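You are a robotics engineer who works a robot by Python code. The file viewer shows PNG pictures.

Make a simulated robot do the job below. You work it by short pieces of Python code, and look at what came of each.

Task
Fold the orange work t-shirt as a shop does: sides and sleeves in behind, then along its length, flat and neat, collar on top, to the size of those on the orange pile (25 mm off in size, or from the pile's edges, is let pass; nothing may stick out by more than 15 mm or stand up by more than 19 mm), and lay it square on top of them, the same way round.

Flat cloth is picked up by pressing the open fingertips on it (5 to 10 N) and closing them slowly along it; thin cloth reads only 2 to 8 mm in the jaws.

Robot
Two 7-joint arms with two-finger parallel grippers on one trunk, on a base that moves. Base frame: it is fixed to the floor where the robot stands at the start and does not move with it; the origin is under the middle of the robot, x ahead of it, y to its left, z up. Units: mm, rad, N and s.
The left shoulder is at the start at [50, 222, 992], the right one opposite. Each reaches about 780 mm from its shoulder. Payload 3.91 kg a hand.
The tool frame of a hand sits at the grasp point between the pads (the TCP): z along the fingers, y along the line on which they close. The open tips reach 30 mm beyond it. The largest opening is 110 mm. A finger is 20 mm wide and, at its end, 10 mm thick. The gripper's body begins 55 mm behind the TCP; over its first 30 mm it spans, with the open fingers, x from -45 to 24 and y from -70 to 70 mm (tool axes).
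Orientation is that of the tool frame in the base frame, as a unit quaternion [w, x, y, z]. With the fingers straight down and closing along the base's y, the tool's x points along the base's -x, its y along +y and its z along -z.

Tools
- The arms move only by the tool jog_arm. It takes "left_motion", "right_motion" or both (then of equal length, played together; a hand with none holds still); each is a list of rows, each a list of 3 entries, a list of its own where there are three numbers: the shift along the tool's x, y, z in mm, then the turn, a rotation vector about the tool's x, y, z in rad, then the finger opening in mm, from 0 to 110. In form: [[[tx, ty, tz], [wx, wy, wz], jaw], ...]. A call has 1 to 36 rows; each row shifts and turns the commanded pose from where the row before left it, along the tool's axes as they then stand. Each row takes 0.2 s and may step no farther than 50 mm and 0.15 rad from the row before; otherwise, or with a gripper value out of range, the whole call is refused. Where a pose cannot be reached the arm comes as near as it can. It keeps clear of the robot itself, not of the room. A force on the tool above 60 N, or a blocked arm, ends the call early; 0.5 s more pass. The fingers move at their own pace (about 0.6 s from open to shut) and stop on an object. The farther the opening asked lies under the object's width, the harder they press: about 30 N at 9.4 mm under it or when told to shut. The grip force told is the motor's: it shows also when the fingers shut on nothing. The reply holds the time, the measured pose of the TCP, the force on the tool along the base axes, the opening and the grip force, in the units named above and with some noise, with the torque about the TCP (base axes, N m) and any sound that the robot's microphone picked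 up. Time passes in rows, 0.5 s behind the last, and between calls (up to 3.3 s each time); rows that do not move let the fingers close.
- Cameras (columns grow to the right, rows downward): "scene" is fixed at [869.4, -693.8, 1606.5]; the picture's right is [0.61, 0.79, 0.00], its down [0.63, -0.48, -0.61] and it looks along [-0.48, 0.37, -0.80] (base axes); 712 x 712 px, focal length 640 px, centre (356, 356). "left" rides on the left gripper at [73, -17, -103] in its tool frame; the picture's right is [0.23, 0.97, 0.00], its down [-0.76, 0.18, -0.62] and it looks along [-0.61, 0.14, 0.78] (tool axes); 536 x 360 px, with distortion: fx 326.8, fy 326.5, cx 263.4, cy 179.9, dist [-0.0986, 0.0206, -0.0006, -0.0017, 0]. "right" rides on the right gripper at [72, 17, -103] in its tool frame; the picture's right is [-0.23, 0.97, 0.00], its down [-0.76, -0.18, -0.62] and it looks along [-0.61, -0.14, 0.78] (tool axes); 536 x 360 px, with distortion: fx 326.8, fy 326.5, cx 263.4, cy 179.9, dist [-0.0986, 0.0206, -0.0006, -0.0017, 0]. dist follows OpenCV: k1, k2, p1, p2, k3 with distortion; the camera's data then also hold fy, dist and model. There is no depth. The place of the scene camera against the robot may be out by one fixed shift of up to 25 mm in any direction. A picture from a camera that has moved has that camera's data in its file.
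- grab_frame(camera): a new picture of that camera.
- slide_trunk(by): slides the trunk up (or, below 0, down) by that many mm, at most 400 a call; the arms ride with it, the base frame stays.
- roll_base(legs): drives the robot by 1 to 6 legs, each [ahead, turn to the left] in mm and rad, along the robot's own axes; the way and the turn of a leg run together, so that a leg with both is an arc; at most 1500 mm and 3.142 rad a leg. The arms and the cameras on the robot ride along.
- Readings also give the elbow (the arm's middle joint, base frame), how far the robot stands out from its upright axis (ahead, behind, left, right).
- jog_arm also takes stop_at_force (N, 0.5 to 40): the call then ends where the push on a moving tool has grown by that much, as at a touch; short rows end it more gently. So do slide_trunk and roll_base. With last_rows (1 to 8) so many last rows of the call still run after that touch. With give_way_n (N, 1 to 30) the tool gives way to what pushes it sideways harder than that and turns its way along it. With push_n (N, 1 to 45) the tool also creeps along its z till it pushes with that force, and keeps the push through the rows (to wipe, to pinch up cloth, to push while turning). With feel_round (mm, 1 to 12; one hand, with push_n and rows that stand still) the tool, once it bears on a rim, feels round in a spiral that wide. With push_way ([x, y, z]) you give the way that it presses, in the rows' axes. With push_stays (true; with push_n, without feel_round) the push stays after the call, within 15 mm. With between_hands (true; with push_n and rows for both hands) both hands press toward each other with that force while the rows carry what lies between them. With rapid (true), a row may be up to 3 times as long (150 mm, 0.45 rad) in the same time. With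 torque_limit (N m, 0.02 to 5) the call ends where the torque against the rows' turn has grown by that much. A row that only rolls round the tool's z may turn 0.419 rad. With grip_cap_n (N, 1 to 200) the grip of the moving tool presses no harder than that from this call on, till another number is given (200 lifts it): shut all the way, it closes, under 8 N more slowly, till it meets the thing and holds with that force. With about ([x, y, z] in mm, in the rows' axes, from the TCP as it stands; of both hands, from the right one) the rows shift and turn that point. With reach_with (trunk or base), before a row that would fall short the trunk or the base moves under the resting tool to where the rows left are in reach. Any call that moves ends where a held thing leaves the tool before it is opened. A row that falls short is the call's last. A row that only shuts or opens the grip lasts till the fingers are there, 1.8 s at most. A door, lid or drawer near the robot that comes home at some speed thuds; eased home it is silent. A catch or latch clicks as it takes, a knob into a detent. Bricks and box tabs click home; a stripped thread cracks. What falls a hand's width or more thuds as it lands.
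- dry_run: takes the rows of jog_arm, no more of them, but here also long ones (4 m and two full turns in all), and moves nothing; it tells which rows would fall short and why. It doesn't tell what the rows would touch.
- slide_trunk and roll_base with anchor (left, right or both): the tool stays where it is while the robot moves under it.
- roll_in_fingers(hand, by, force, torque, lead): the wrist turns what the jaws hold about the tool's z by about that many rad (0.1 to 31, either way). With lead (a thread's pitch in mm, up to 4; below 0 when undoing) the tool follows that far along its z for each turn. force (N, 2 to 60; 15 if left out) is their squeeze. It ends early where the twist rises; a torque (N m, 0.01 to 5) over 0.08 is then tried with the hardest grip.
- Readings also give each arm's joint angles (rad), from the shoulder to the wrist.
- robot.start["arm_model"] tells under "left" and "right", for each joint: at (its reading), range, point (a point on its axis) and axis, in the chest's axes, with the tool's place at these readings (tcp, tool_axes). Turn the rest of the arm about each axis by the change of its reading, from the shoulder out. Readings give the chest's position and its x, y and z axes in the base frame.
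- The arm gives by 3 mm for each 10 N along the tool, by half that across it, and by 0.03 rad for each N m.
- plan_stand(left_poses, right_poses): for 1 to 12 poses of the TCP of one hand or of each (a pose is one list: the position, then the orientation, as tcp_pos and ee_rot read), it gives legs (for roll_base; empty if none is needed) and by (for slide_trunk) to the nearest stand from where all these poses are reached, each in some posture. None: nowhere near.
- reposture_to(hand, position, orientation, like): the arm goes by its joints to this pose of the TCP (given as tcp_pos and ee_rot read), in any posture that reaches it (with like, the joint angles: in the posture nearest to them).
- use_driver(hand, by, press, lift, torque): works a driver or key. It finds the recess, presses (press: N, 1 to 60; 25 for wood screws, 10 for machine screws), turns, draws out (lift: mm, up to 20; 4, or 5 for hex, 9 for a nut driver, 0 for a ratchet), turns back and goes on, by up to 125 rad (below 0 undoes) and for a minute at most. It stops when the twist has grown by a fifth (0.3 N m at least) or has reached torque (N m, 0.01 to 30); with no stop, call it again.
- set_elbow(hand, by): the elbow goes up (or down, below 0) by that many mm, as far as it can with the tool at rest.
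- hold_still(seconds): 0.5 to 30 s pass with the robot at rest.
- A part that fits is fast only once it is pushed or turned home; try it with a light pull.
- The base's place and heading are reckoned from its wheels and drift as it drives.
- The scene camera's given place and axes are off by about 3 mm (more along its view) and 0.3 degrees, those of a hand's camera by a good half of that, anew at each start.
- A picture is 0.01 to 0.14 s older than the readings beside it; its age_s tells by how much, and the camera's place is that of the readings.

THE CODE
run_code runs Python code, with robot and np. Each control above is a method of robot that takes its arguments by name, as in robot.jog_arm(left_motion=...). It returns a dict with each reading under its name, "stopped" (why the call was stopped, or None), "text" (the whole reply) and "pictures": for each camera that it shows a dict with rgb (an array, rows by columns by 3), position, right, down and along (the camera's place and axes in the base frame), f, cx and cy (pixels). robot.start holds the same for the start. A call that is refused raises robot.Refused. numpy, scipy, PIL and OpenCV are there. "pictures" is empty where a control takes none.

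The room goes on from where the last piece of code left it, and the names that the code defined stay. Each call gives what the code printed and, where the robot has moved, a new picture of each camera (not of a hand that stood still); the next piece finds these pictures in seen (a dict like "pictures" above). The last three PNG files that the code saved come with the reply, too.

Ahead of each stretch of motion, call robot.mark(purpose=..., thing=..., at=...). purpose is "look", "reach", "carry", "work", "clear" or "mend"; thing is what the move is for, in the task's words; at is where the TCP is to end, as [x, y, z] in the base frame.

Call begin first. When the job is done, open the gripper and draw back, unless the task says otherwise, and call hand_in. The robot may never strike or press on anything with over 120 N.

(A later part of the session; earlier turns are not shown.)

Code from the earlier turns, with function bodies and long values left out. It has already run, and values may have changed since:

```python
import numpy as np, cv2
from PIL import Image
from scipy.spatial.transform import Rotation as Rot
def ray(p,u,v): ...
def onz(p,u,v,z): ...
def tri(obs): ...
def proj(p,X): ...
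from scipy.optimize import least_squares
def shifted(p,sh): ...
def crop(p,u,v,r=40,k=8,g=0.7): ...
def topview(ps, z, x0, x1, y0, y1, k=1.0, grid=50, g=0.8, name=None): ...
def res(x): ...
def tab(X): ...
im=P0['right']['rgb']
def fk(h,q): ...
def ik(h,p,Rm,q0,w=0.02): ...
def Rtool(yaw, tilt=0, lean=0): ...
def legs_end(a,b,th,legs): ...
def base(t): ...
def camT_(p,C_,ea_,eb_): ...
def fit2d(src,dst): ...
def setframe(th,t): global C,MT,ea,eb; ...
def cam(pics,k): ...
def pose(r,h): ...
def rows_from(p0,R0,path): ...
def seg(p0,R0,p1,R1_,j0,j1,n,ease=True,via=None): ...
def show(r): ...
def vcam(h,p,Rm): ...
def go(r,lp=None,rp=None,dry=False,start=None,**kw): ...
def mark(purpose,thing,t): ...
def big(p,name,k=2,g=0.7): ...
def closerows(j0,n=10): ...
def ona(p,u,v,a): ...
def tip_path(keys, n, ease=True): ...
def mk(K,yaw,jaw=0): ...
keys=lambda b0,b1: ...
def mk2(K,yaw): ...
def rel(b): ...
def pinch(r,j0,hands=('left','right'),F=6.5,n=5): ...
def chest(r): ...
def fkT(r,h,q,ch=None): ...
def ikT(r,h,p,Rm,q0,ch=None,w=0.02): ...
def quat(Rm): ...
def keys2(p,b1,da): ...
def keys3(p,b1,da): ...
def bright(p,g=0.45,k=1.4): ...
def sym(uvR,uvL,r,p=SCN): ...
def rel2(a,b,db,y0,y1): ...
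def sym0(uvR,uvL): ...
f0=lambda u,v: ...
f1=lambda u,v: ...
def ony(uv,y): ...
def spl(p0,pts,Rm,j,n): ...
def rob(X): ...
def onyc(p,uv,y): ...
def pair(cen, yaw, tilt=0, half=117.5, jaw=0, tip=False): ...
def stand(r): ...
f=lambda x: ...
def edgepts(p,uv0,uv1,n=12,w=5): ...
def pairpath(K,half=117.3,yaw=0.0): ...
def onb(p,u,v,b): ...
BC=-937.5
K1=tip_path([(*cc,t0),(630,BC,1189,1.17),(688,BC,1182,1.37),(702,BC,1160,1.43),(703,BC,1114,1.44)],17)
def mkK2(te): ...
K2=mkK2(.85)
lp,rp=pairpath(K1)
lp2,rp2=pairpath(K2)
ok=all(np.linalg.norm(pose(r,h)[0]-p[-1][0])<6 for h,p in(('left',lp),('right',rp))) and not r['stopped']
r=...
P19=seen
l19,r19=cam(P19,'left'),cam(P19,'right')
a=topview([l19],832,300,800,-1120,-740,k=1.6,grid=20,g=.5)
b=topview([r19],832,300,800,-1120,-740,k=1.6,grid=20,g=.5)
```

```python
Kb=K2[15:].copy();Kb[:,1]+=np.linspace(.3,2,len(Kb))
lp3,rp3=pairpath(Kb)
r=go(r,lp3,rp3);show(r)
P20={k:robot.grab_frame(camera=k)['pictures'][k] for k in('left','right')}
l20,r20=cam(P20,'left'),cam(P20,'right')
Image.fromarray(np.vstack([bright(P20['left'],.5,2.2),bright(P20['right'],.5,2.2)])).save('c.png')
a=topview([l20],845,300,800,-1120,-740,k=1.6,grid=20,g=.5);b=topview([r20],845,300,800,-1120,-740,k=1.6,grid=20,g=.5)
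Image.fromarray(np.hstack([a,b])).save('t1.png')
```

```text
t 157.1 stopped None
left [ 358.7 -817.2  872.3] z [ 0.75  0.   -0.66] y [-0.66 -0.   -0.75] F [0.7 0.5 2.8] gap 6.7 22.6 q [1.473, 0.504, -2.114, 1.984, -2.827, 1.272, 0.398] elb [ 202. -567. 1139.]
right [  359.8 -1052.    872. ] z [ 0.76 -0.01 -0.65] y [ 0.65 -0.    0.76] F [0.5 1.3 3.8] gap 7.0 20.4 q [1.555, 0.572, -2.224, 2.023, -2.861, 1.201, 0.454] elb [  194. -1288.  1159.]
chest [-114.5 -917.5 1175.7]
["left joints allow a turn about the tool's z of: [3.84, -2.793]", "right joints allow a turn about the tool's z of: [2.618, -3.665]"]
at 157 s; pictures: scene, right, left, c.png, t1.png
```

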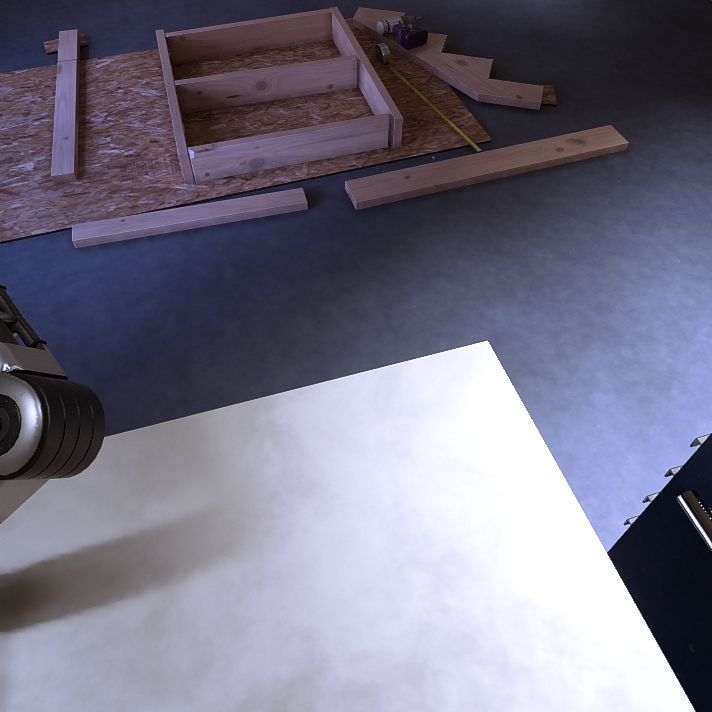

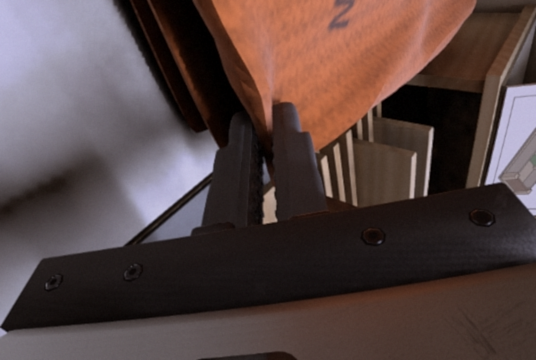

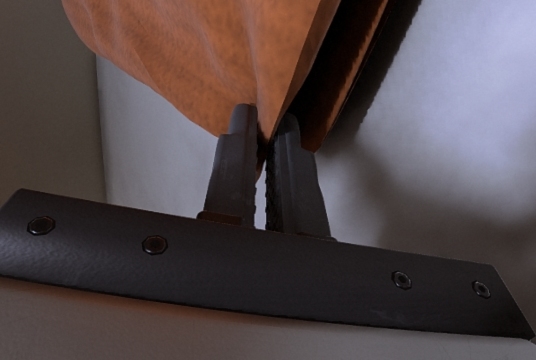

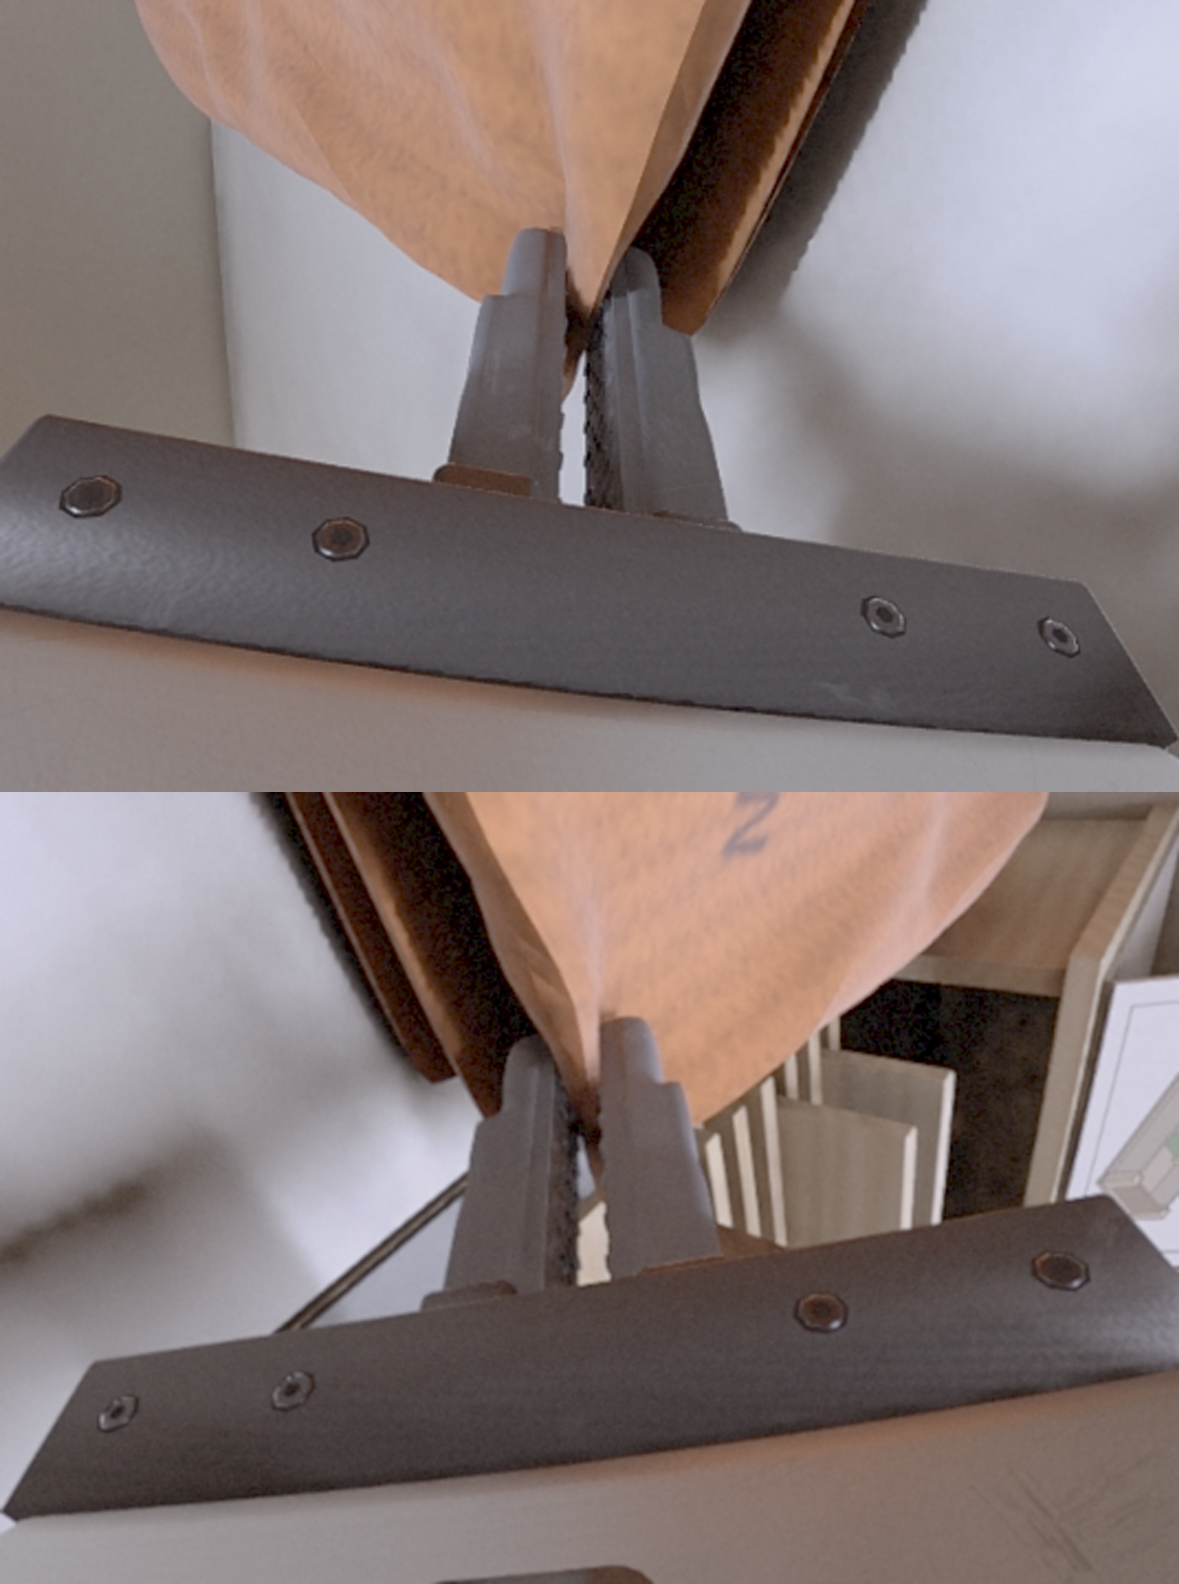

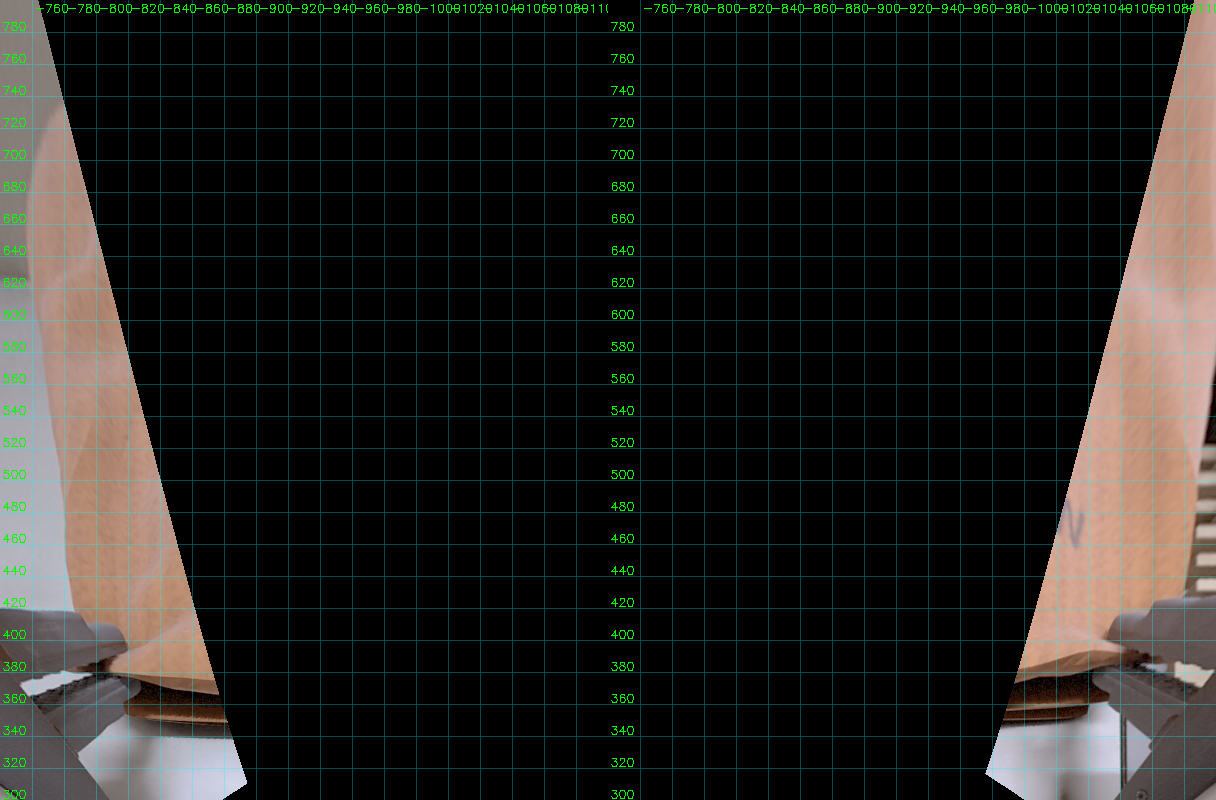

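```python
R20=r
print(l20['position'],r20['position'])
for b_ in(-790,-800,-810): print('L',b_,[tuple(int(v) for v in np.round(onb(l20,*uv,b_))[[0,2]]) for uv in[(218,135),(185,115),(150,86),(120,68),(95,53),(75,32),(62,2)]])
for b_ in(-1060,-1070,-1080): print('R',b_,[tuple(int(v) for v in np.round(onb(r20,*uv,b_))[[0,2]]) for uv in[(317,151),(360,120),(385,98),(410,80),(440,53),(468,20),(476,2)]])
for z in(820,828,836): print(z,'pile near edge',np.round(onz(l20,322,110,z)),np.round(onz(l20,370,25,z)),np.round(onz(r20,200,110,z)),np.round(onz(r20,160,20,z)))
print('wall',onz(l20,96,60,802),onz(l20,106,200,802),'table edge',onz(r20,130,243,802),onz(r20,208,178,802))
```

```text
[ 291.43914987 -890.47368402  951.4       ] [ 294.07023022 -979.05256082  952.9       ]
L -790 [(416, 847), (442, 853), (483, 856), (516, 863), (546, 870), (595, 870), (688, 855)]
L -800 [(403, 857), (427, 863), (464, 865), (493, 872), (521, 878), (564, 878), (649, 865)]
L -810 [(391, 868), (412, 873), (445, 875), (471, 881), (495, 886), (534, 886), (609, 874)]
R -1060 [(385, 881), (413, 886), (436, 888), (459, 892), (498, 895), (562, 894), (609, 889)]
R -1070 [(396, 872), (428, 877), (454, 880), (479, 884), (523, 888), (595, 887), (648, 881)]
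R -1080 [(407, 863), (443, 869), (471, 871), (499, 877), (549, 880), (628, 880), (687, 873)]
820 pile near edge [ 373. -825.  820.] [ 365. -870.  820.] [  375. -1044.   820.] [  372. -1000.   820.]
828 pile near edge [ 368. -829.  828.] [ 361. -871.  828.] [  370. -1040.   828.] [ 368. -998.  828.]
836 pile near edge [ 363. -833.  836.] [ 356. -872.  836.] [  365. -1036.   836.] [ 363. -997.  836.]
wall [ 757.97988335 -696.22478139  802.        ] [ 766.0261474  -417.90821981  802.        ] table edge [  313.74861194 -1094.33523138   802.        ] [  373.11901064 -1094.14370861   802.        ]
at 157 s; pictures: none, as the robot has not moved
```

```python
pk=np.array([[355,-797,850],[355,-1075,850],[715,-797,860],[715,-1075,860]])
for a_,z_,t_ in((400,1090,.35),(420,1120,.3),(400,1130,.3),(440,1150,.2),(380,1060,.5)):
    for h,b_,yw in(('left',-840,-.2),('right',-1030,.2)):
        u,v=proj(vcam(h,(a_,b_,z_),Rtool(yw,t_)),pk);print(a_,z_,t_,h,np.round(u),np.round(v))
```

```text
400 1090 0.35 left [   327. -10000.    286.    112.] [  -143. -10000.    157.    153.]
400 1090 0.35 right [-10000.    195.    413.    239.] [-10000.   -145.    152.    156.]
420 1120 0.3 left [   323. -10000.    286.    112.] [  -164. -10000.    147.    143.]
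420 1120 0.3 right [-10000.    199.    412.    239.] [-10000.   -167.    142.    145.]
400 1130 0.3 left [   318. -10000.    285.    118.] [  -134. -10000.    150.    146.]
400 1130 0.3 right [-10000.    204.    406.    240.] [-10000.   -137.    145.    148.]
440 1150 0.2 left [   317. -10000.    286.    114.] [  -155. -10000.    149.    146.]
440 1150 0.2 right [-10000.    206.    410.    239.] [-10000.   -157.    144.    148.]
380 1060 0.5 left [   336. -10000.    287.    111.] [  -150. -10000.    143.    139.]
380 1060 0.5 right [-10000.    185.    413.    238.] [-10000.   -154.    138.    141.]
at 157 s; pictures: none, as the robot has not moved
```

```python
for h,b_,yw in(('left',-825,-.1),('right',-1045,.1)):
    u,v=proj(vcam(h,(255,b_,1160),Rtool(yw,.22)),pk);print(h,np.round(u),np.round(v))
paths={}
for h,sg,b_ in(('left',1,-825),('right',-1,-1045)):
    p,Rm=pose(r,h);up=np.array([.66,0,.75]);pth=[]
    for d_,j in((3.5,14),(8,23),(13.5,34)): pth.append((p+up*d_+[0,0,.5],Rm,j))
    p1=pth[-1][0]
    for d_ in(7,18,32,48): pth.append((p1+np.array([-.95,0,.3])*d_,Rm,34))
    pth+=seg(pth[-1][0],Rm,(255,b_,1160),Rtool(-.1*sg,.22),34,110,17,via=(262,(p[1]+b_)/2,930))
    paths[h]=pth
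d=go(r,paths['left'],paths['right'],dry=True)
if 'every row' in d['text']:
    mark("clear","orange work t-shirt",(255,-1045,1160))
    r=go(r,paths['left'],paths['right']);show(r)
```

```text
left [282.  58. 253. 116.] [ 35.  10. 204. 191.]
right [464. 243. 408. 273.] [ 10.  34. 190. 203.]
every row is in reach
t 162.5 stopped None
left [ 256.2 -826.  1159.7] z [ 0.21  0.   -0.98] y [0.1  0.99 0.02] F [0.4 0.1 1.8] gap 109.9 0.1 q [2.402, 0.553, -1.887, 1.983, -1.079, 1.405, -1.941] elb [ 118. -555. 1363.]
right [  256.4 -1046.1  1160.2] z [ 0.21  0.   -0.98] y [-0.11  0.99 -0.02] F [ 0.   1.1 -0.7] gap 109.9 0.1 q [2.384, 0.686, -1.873, 2.032, -1.117, 1.461, -2.002] elb [  106. -1314.  1345.]
chest [-114.4 -917.4 1173. ]
["left joints allow a turn about the tool's z of: [1.047, -5.411]", "right joints allow a turn about the tool's z of: [5.411, -1.047]"]
at 162 s; pictures: scene, right, left
```

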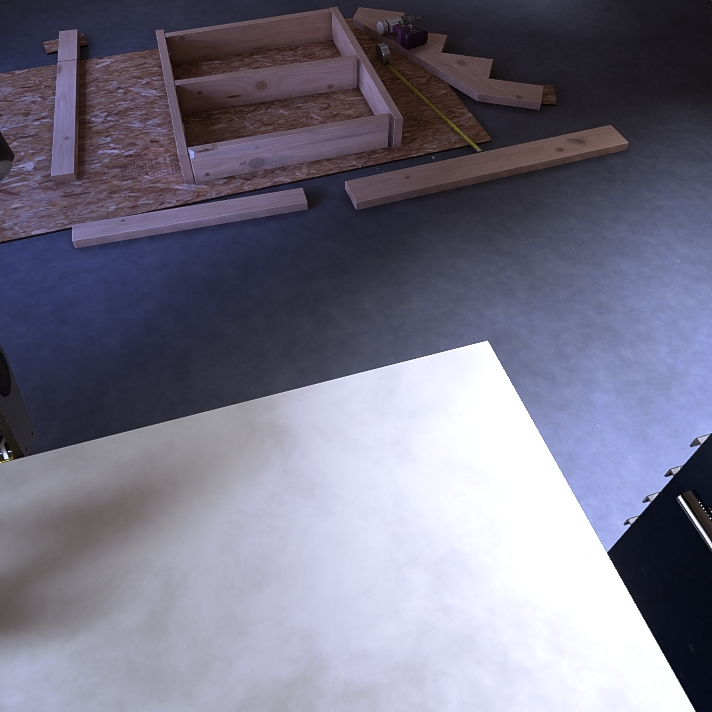

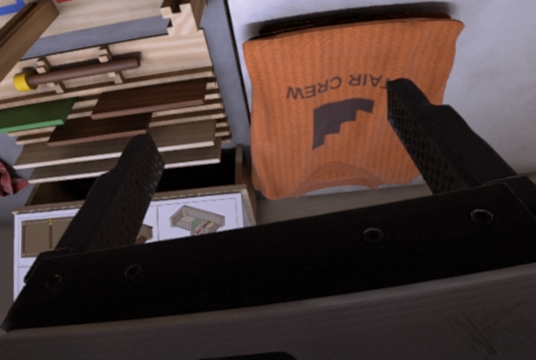

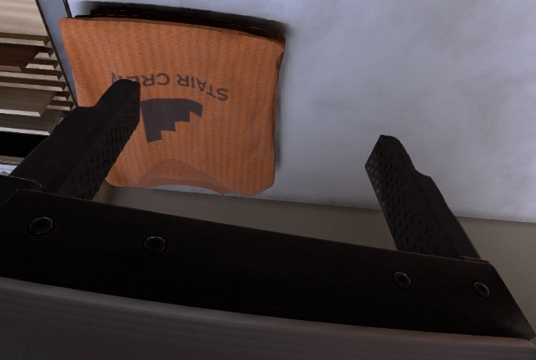

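```python
R21=r
def avg(k,n=8):
    ps=[robot.grab_frame(camera=k)['pictures'][k] for i in range(n)];p=dict(ps[-1])
    p['rgb']=np.mean([q['rgb'].astype(float) for q in ps],0).round().astype(np.uint8);return p
P21={k:avg(k) for k in('left','right')}
l21,r21=cam(P21,'left'),cam(P21,'right')
def rot180(im): return im[::-1,::-1]
Image.fromarray(np.hstack([rot180(crop(l21,175,105,125,3.4,.6)),rot180(crop(r21,350,105,125,3.4,.6))])).save('c.png')
a=topview([l21],865,320,760,-1120,-750,k=2.0,grid=20,g=.6);b=topview([r21],865,320,760,-1120,-750,k=2.0,grid=20,g=.6)
Image.fromarray(np.hstack([a,b])).save('t1.png')
```

```text
Traceback (most recent call last):
  File "code66", line 9, in <module>
    Image.fromarray(np.hstack([rot180(crop(l21,175,105,125,3.4,.6)),rot180(crop(r21,350,105,125,3.4,.6))])).save('c.png')
                                      ~~~~^^^^^^^^^^^^^^^^^^^^^^^^
  File "code3", line 9, in crop
    return cv2.warpAffine(im,M,(2*r*k,2*r*k),flags=cv2.INTER_CUBIC)
           ~~~~~~~~~~~~~~^^^^^^^^^^^^^^^^^^^^^^^^^^^^^^^^^^^^^^^^^^
cv2.error: OpenCV(4.12.0) :-1: error: (-5:Bad argument) in function 'warpAffine'
> Overload resolution failed:
>  - Can't parse 'dsize'. Sequence item with index 0 has a wrong type
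>  - Can't parse 'dsize'. Sequence item with index 0 has a wrong type
at 162 s; pictures: none, as the robot has not moved
```

```python
Image.fromarray(np.hstack([rot180(crop(l21,175,105,120,4,.6)),rot180(crop(r21,350,105,120,4,.6))])).save('c.png')
a=topview([l21],865,320,760,-1120,-750,k=2.0,grid=20,g=.6);b=topview([r21],865,320,760,-1120,-750,k=2.0,grid=20,g=.6)
Image.fromarray(np.hstack([a,b])).save('t1.png')
```

```text
at 162 s; pictures: c.png, t1.png
```

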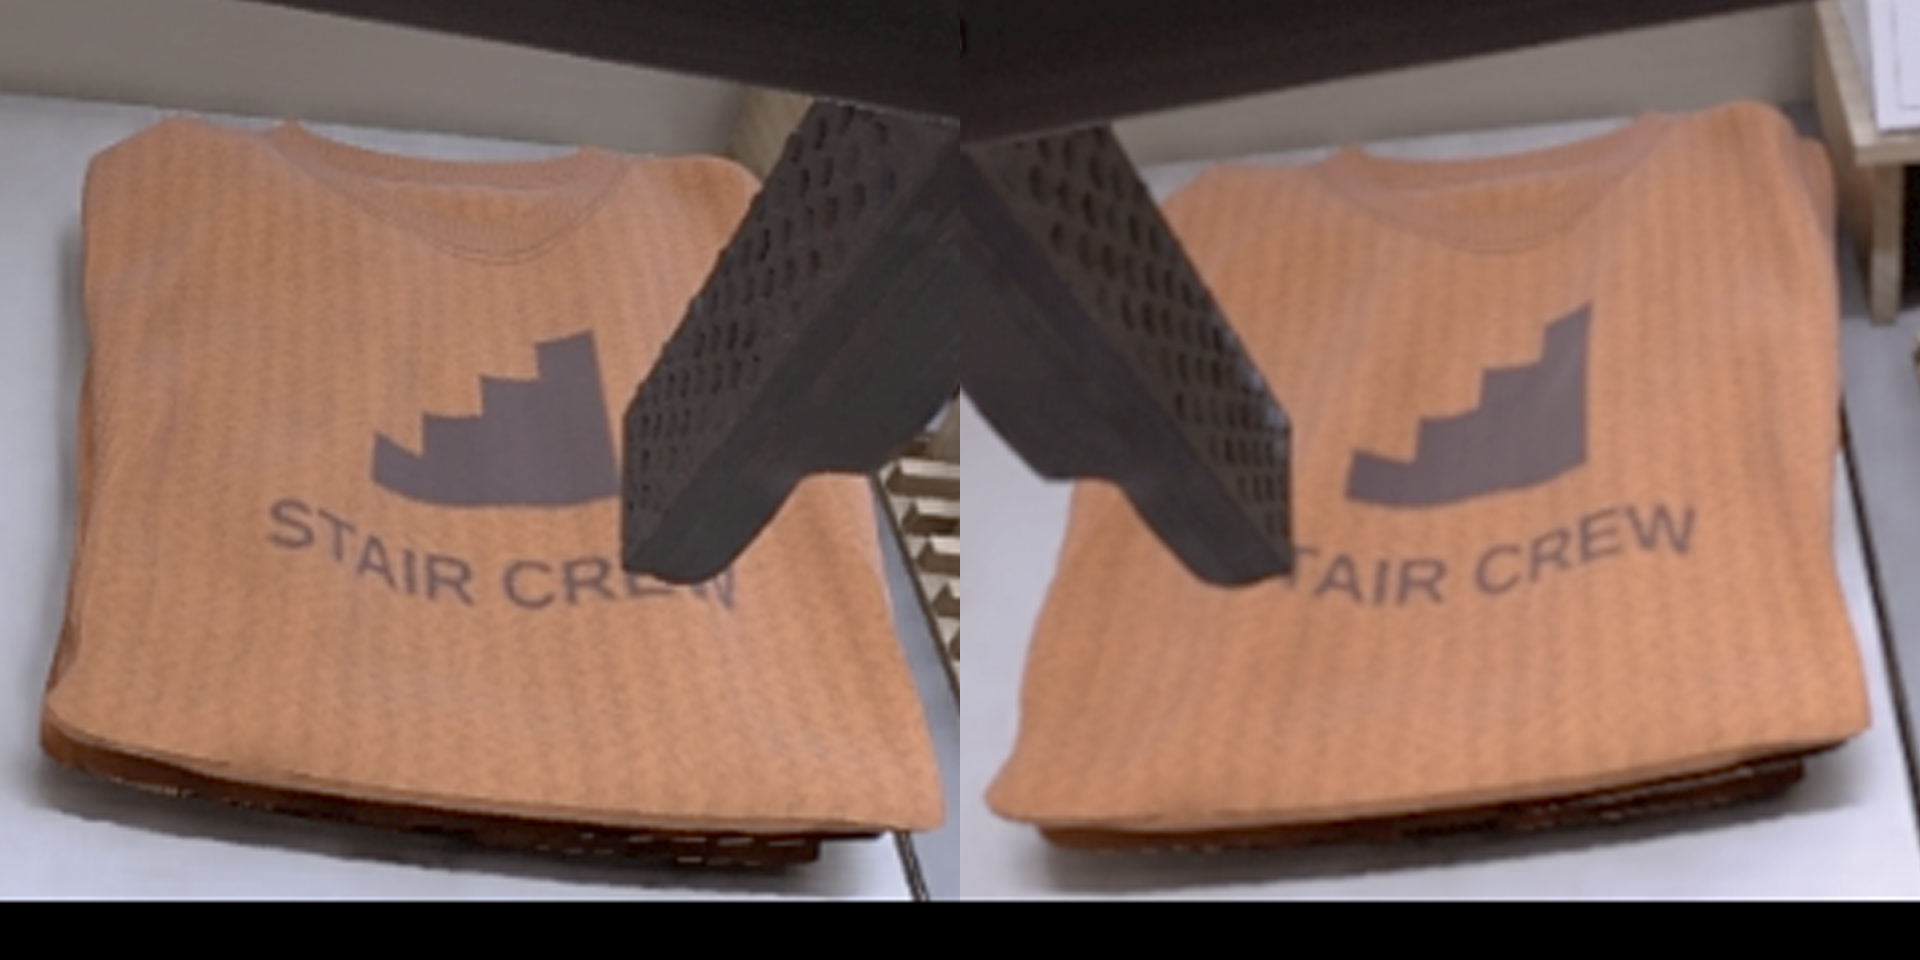

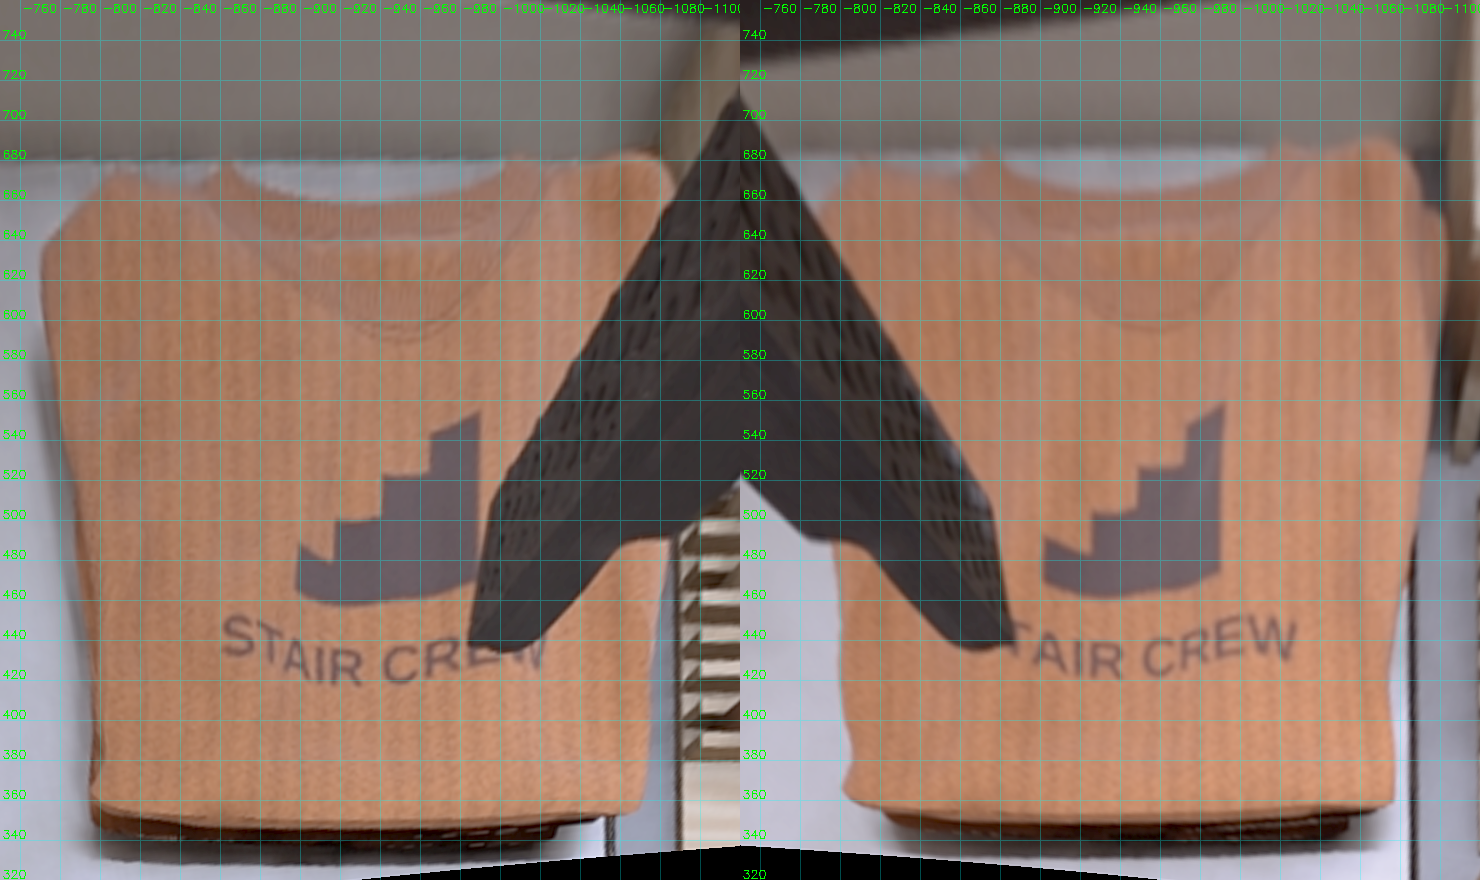

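```python
from scipy.ndimage import gaussian_filter,uniform_filter,map_coordinates
def ortho(p,z,a0,a1,b0,b1,k=1.0,gray=True):
    A=a1-(np.arange(int((a1-a0)*k))+.5)/k;B=b1-(np.arange(int((b1-b0)*k))+.5)/k
    AA,BB=np.meshgrid(A,B,indexing='ij');u,v=proj(p,np.stack([AA,BB,z+0*AA],-1))
    im=cv2.remap(p['rgb'].astype(np.float32),u.astype(np.float32),v.astype(np.float32),cv2.INTER_CUBIC)
    return im
def rotcam(p,rv):
    q=dict(p);M=Rot.from_rotvec(rv).as_matrix()
    for k in('right','down','along'): q[k]=M@p[k]
    return q
# features in the 180-degree crops
fl=lambda x,y:(175+120-(x+1)/4,105+120-(y+1)/4);fr=lambda x,y:(350+120-(x-960+1)/4,105+120-(y+1)/4)
F=dict(logoTR=((591,330),(1592,301)),logoTL=((537,343),(1545,326)),s3=((481,375),(1484,370)),s2=((424,413),(1420,420)),s1=((375,431),(1353,451)),logoBL=((371,475),(1346,498)),
 colL=((293,120),(1352,146)),colR=((590,147),(1650,112)),neck=((500,262),(1490,255)),Wend=((735,607),(1690,553)),R=((472,607),(1443,604)),nearR=((943,822),(1870,725)),nearL=((47,703),(986,800)),shL=((182,116),(1212,166)),pilebot=((818,860),(1802,780)))
for n,(a,b) in F.items():
    X,e=tri([(l21,*fl(*a)),(r21,*fr(*b))]);print(n,np.round(X,1),e)
print('table right edge',np.round([onz(l21,*uv,802)[:2] for uv in edgepts(l21,(64,2),(69,15),3,2)],1),np.round([onz(r21,*uv,802)[:2] for uv in edgepts(r21,(229,5),(244,85),4,2)],1))
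print('wall',np.round([onz(l21,*uv,802)[:2] for uv in edgepts(l21,(280,200),(375,208),3,4)],1),np.round([onz(r21,*uv,802)[:2] for uv in edgepts(r21,(320,195),(360,191),2,3)],1))
```

```text
logoTR [ 561.7 -992.4  859.8] [1.6, 1.6]
logoTL [ 558.8 -971.3  851.3] [1.2, 1.2]
s3 [ 538.4 -946.4  849.8] [1.1, 1.1]
s2 [ 515.2 -921.9  849.2] [1.1, 1.1]
s1 [ 493.9 -900.4  859.7] [0.8, 0.8]
logoBL [ 475.4 -899.1  855.6] [0.5, 0.5]
colL [ 713.6 -866.   841.3] [1.1, 1.1]
colR [  719.6 -1021.    839.3] [2.2, 2.2]
neck [ 576.7 -951.8  878.5] [1.1, 1.1]
Wend [  434.2 -1025.4   856. ] [1.3, 1.3]
R [ 432.5 -936.1  843. ] [1.5, 1.5]
nearR [  364.2 -1077.7   852.1] [1.4, 1.4]
nearL [ 370.6 -794.5  852. ] [0.1, 0.1]
shL [ 671.5 -810.4  868.3] [1.1, 1.1]
pilebot [  369.1 -1055.8   809.1] [1.6, 1.6]
table right edge [[  363.6 -1094.9]
 [  370.5 -1089.5]
 [  379.5 -1088.6]] [[  335.2 -1092.6]
 [  372.4 -1092.4]
 [  414.1 -1091.9]
 [  461.4 -1091.6]]
wall [[ 765.2 -734.5]
 [ 764.5 -622. ]
 [ 763.4 -505. ]] [[ 771.  -967.4]
 [ 770.6 -876. ]]
at 162 s; pictures: none, as the robot has not moved
```

```python
def refine(lc,rc,pairs,known):
    def f(x):
        a,b=rotcam(lc,x[:3]),rotcam(rc,x[3:]);out=[]
        for ul,ur in pairs:
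            o1,d1=ray(a,*ul);o2,d2=ray(b,*ur);nn=np.cross(d1,d2);out.append((o2-o1)@nn/np.linalg.norm(nn))
        for who,uv,z,ax,val,w in known: out.append(w*(onz(a if who=='l' else b,*uv,z)[ax]-val))
        return np.r_[out,x/0.003]
    o=least_squares(f,np.zeros(6));print(np.round(o.x,4),np.round(o.fun,1));return rotcam(lc,o.x[:3]),rotcam(rc,o.x[3:])
prs=[(fl(*a),fr(*b)) for n,(a,b) in F.items() if n not in('neck','nearL','nearR','shL')]
kn=[('r',tuple(uv),802,1,-1093,1) for uv in edgepts(r21,(229,5),(244,85),3,2)]
lc,rc=refine(l21,r21,prs,kn)
def sweep(lc,rc,a0=340,a1=730,b0=-1110,b1=-760,zs=np.arange(825,896,1.0),sig=7):
    cs=[]
    for z in zs:
        ims=[]
        for p in(lc,rc):
            g=np.log(ortho(p,z,a0,a1,b0,b1)@[.5,.4,.1]+8);g=gaussian_filter(g,.7)-gaussian_filter(g,5);ims.append(g)
        x,y=ims;n=gaussian_filter(x*y,sig)/np.sqrt(gaussian_filter(x*x,sig)*gaussian_filter(y*y,sig)+1e-12);cs.append(n)
    return np.array(cs),zs
cs,zs=sweep(lc,rc)
import matplotlib;matplotlib.use('Agg');import matplotlib.pyplot as plt
fig,ax=plt.subplots(2,4,figsize=(19,10));ax=ax.ravel()
im=ax[0].imshow(np.where(cs.max(0)>.5,zs[cs.argmax(0)],np.nan),extent=[-760,-1110,340,730],cmap='turbo');plt.colorbar(im,ax=ax[0])
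for x,a_ in zip(ax[1:],(385,430,480,530,580,620,655)):
    x.imshow(cs[::-1,730-a_,:],extent=[-760,-1110,zs[0],zs[-1]],aspect='auto',vmin=0,vmax=1);x.set_title(str(a_))
plt.tight_layout();plt.savefig('h.png',dpi=85);plt.close()
```

```text
[-0.0018 -0.0022  0.002  -0.0003  0.002  -0.0028] [ 0.5 -0.3 -0.3 -0.1 -0.4 -1.  -0.5  1.   0.1  0.8  0.6 -0.1  0.2  0.4
 -0.6 -0.7  0.7 -0.1  0.7 -0.9]
code69:18: RuntimeWarning: invalid value encountered in log
  g=np.log(ortho(p,z,a0,a1,b0,b1)@[.5,.4,.1]+8);g=gaussian_filter(g,.7)-gaussian_filter(g,5);ims.append(g)
Traceback (most recent call last):
  File "code69", line 22, in <module>
    import matplotlib;matplotlib.use('Agg');import matplotlib.pyplot as plt
    ^^^^^^^^^^^^^^^^^
ModuleNotFoundError: No module named 'matplotlib'
at 162 s; pictures: none, as the robot has not moved
```

```python
def sweep(lc,rc,a0=340,a1=730,b0=-1110,b1=-760,zs=np.arange(825,896,1.0),sig=(10,6)):
    cs=[]
    for z in zs:
        ims=[]
        for p in(lc,rc):
            g=np.log(np.maximum(ortho(p,z,a0,a1,b0,b1)@[.5,.4,.1],0)+8);g=gaussian_filter(g,.7)-gaussian_filter(g,4);g=np.clip(g,-.03,.03);ims.append(g)
        x,y=ims;n=gaussian_filter(x*y,sig)/np.sqrt(gaussian_filter(x*x,sig)*gaussian_filter(y*y,sig)+1e-12);cs.append(n)
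    return np.array(cs),zs
def sections(cs,zs,As,name,a1=730,b1=-760):
    rows=[]
    for a_ in As:
        im=(np.clip(cs[::-1,a1-a_,:],0,1)*255).astype(np.uint8);im=cv2.applyColorMap(cv2.resize(im,None,fx=2,fy=3,interpolation=cv2.INTER_LINEAR),cv2.COLORMAP_INFERNO)[:,:,::-1].copy()
        for z in range(830,int(zs[-1]),10):
            y=int((zs[-1]-z+.5)*3);cv2.line(im,(0,y),(im.shape[1],y),(90,90,90),1);cv2.putText(im,str(z),(0,y),0,.4,(0,255,0),1)
        for b in range(-800,-1110,-50): cv2.putText(im,str(b),(int((b1-b)*2)-15,im.shape[0]-3),0,.4,(0,255,255),1)
        cv2.putText(im,'a=%d'%a_,(330,14),0,.55,(255,255,255),1);rows.append(np.pad(im,((2,2),(2,2),(0,0)),constant_values=255))
    Image.fromarray(np.hstack([np.vstack(rows[:len(rows)//2]),np.vstack(rows[len(rows)//2:])])).save(name)
cs,zs=sweep(lc,rc);sections(cs,zs,(375,400,430,465,500,540,580,615,645,670),'h.png')
for n,(a,b) in F.items():
    X,e=tri([(lc,*fl(*a)),(rc,*fr(*b))]);print(n,np.round(X,1),e)
```

```text
logoTR [ 564.6 -993.3  857.3] [0.3, 0.3]
logoTL [ 561.7 -972.1  848.8] [0.1, 0.1]
s3 [ 541.  -947.   847.5] [0.2, 0.2]
s2 [ 517.4 -922.4  847.1] [0.1, 0.1]
s1 [ 495.9 -900.8  857.8] [0.2, 0.2]
logoBL [ 477.1 -899.5  853.9] [0.5, 0.5]
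colL [ 719.6 -866.   837.1] [0.3, 0.3]
colR [  725.8 -1022.5   835.1] [0.5, 0.5]
neck [ 579.9 -952.4  876. ] [0.2, 0.2]
Wend [  435.4 -1026.2   854.8] [0.0, 0.0]
R [ 433.8 -936.6  841.7] [0.4, 0.4]
nearR [  364.8 -1078.5   851.6] [0.1, 0.1]
nearL [ 371.4 -794.7  850.9] [0.5, 0.5]
shL [ 676.9 -809.8  864.5] [0.0, 0.0]
pilebot [  369.7 -1056.6   808.5] [0.3, 0.3]
at 162 s; pictures: h.png
```

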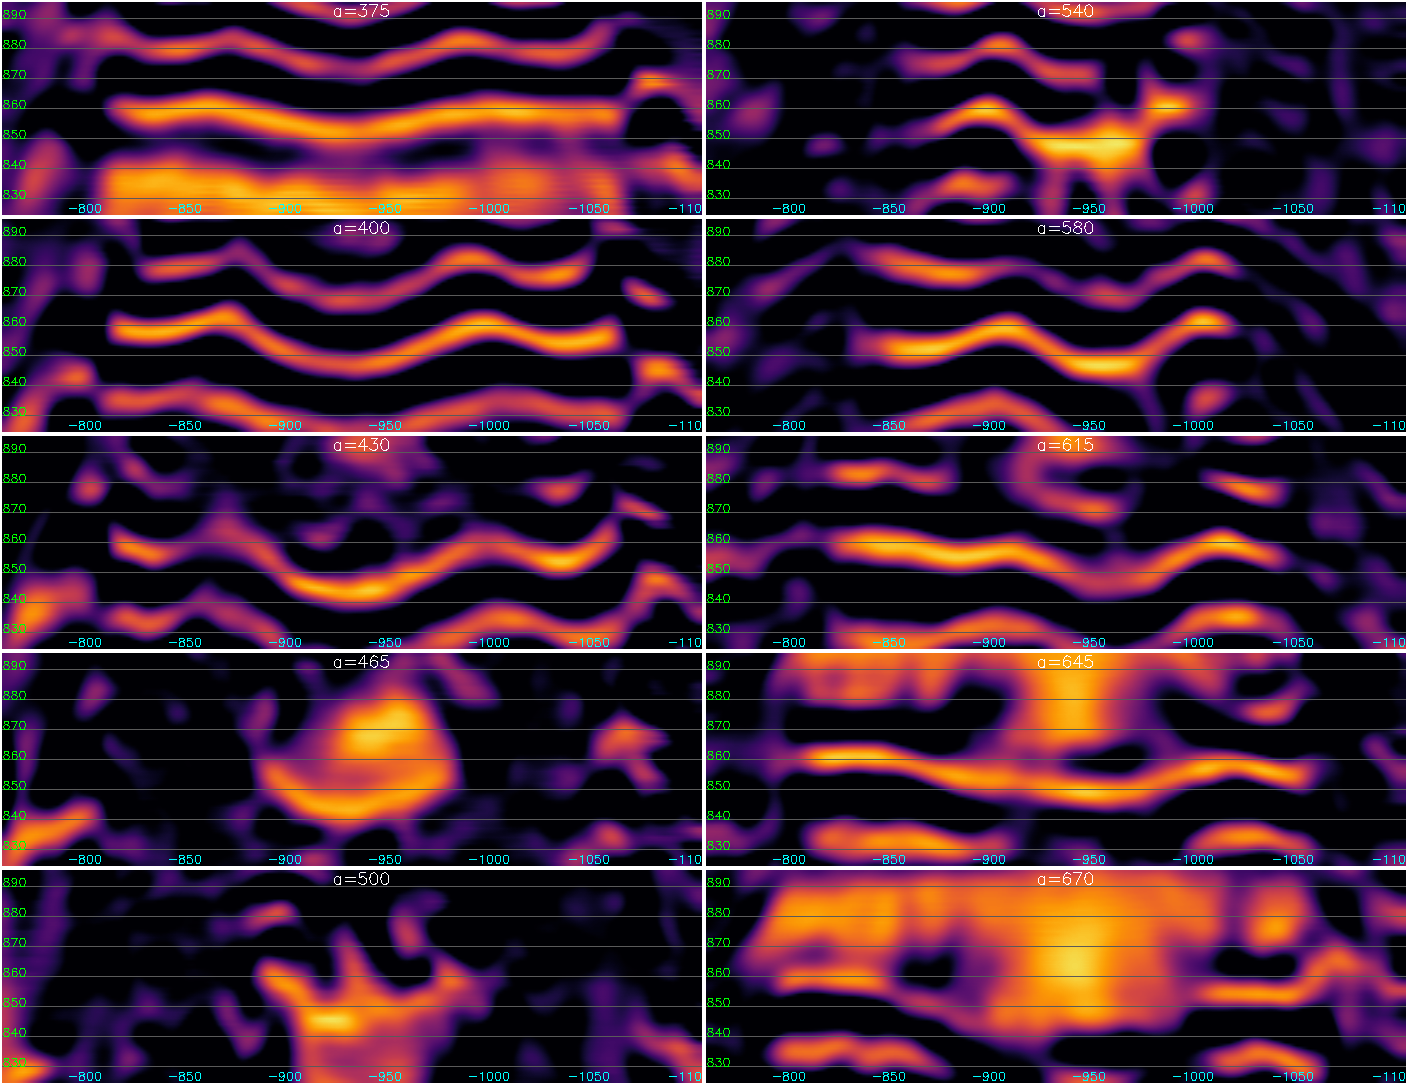

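```python
P21={k:avg(k,24) for k in('left','right')}
lc=dict(lc);rc=dict(rc);lc['rgb']=P21['left']['rgb'];rc['rgb']=P21['right']['rgb']
def enh(im,lo=2,hi=99.5):
    f=im.astype(float);g=f[...,0];m=(f[...,0]>1.35*f[...,2]+4)
    a,b=np.percentile(g[m],[lo,hi]) if m.sum()>100 else (0,255)
    return np.clip((g-a*.9)/(b*1.03-a*.9),0,1)
def pair_enh(p,u,v,r_,k):
    im=rot180(crop(p,u,v,r_,k,1.0));e=(enh(im)*255).astype(np.uint8);return np.vstack([(255*(im/255.)**.6).astype(np.uint8),np.dstack([e]*3)])
Image.fromarray(np.hstack([pair_enh(lc,245,155,55,6),pair_enh(rc,285,160,55,6)])).save('c.png')
```

```text
at 162 s; pictures: c.png
```

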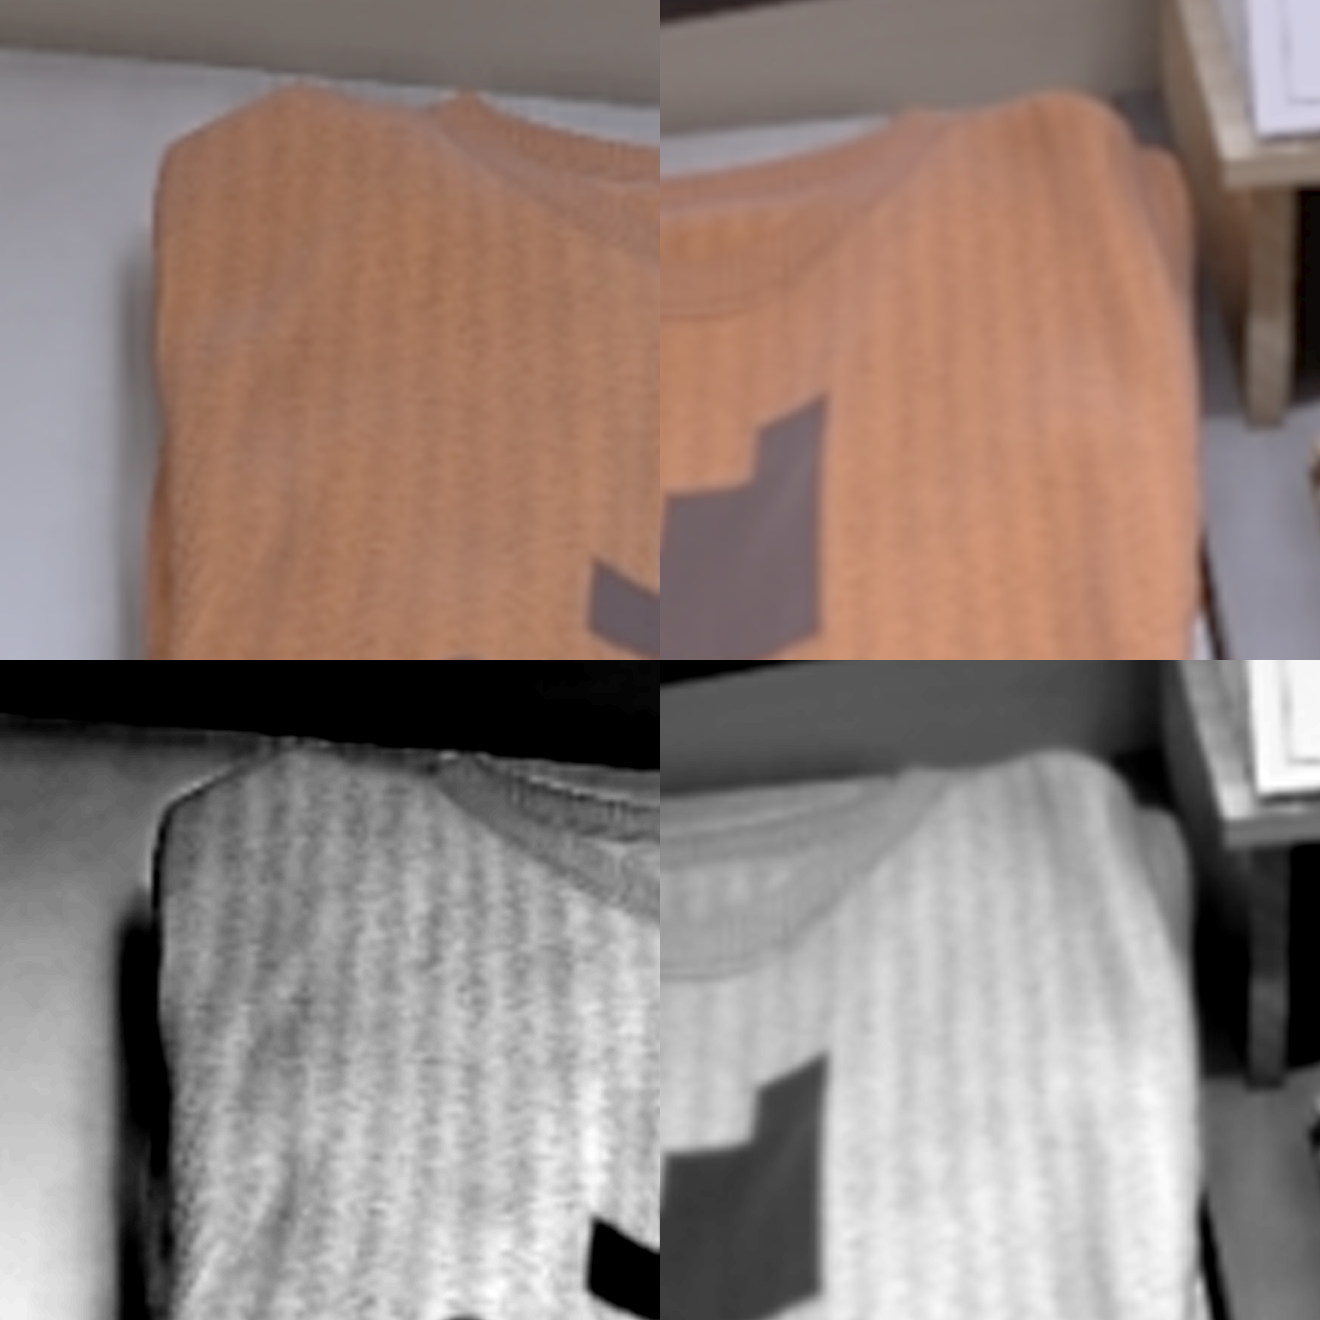

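```python
def Rlook(yaw,tilt):  # tilt in the hand's own forward direction
    return Rot.from_rotvec([0,0,yaw]).as_matrix()@Rtool(0,tilt)
ptsL=np.array([[450,-795,845],[560,-780,845],[680,-775,845],[720,-860,840],[680,-790,805],[680,-1090,860]])
ptsR=ptsL*[1,-1,1]+[0,-1872,0]
for h,p,yw,t,pts in(('left',(470,-680,960),-.85,.35,ptsL),('left',(450,-680,950),-.8,.45,ptsL),('left',(480,-660,960),-1.0,.35,ptsL),('right',(450,-1170,1030),.7,.2,ptsR),('right',(460,-1170,1020),.8,.2,ptsR)):
    u,v=proj(vcam(h,p,Rlook(yw,t)),pts);q,e,er=ikT(r,h,p,Rlook(yw,t),r[h+'_joint angles'])
    print(h,p,yw,t,np.round(u),np.round(v),np.round(q,2),round(e,1),np.round(fkT(r,h,q)[2][3]),np.round(fkT(r,h,q)[2][5]))
# heights of the things on the bench
print('rack boards',tri([(rc,208,82),(lc,63,88)]))
big(P21['right'],'r.png',2.5,.6)
```

```text
left (470, -680, 960) -0.85 0.35 [134. 243. 312. 272. 301. 145.] [ 70. 143. 197. 221. 172. 248.] [ 1.87  0.73 -2.17  1.57 -1.57  0.8  -2.98] 23.0 [ 161. -508. 1231.] [ 376. -671. 1128.]
left (450, -680, 950) -0.8 0.45 [147. 251. 313. 272. 303. 145.] [ 73. 142. 191. 208. 165. 228.] [ 1.89  0.81 -2.22  1.64 -1.57  0.68 -2.98] 15.9 [ 146. -491. 1229.] [ 357. -651. 1114.]
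left (480, -660, 960) -1.0 0.35 [128. 242. 323. 290. 312. 174.] [ 91. 149. 197. 223. 172. 257.] [ 2.05  0.65 -2.51  1.62 -1.57  0.52 -2.98] 32.7 [ 160. -525. 1271.] [ 363. -658. 1114.]
right (450, -1170, 1030) 0.7 0.2 [347. 273. 226. 269. 237. 401.] [ 40. 122. 185. 213. 166. 241.] [ 1.75  0.79 -1.7   1.5  -1.57  1.35 -2.98] 19.4 [  156. -1337.  1209.] [  389. -1167.  1212.]
right (460, -1170, 1020) 0.8 0.2 [351. 266. 210. 252. 222. 381.] [ 45. 123. 185. 216. 166. 251.] [ 1.81  0.77 -1.85  1.53 -1.57  1.24 -2.98] 26.8 [  157. -1333.  1222.] [  385. -1158.  1197.]
rack boards (array([  479.78589901, -1143.47553194,   799.39880924]), [28.1, 28.1])
at 162 s; pictures: r.png
```

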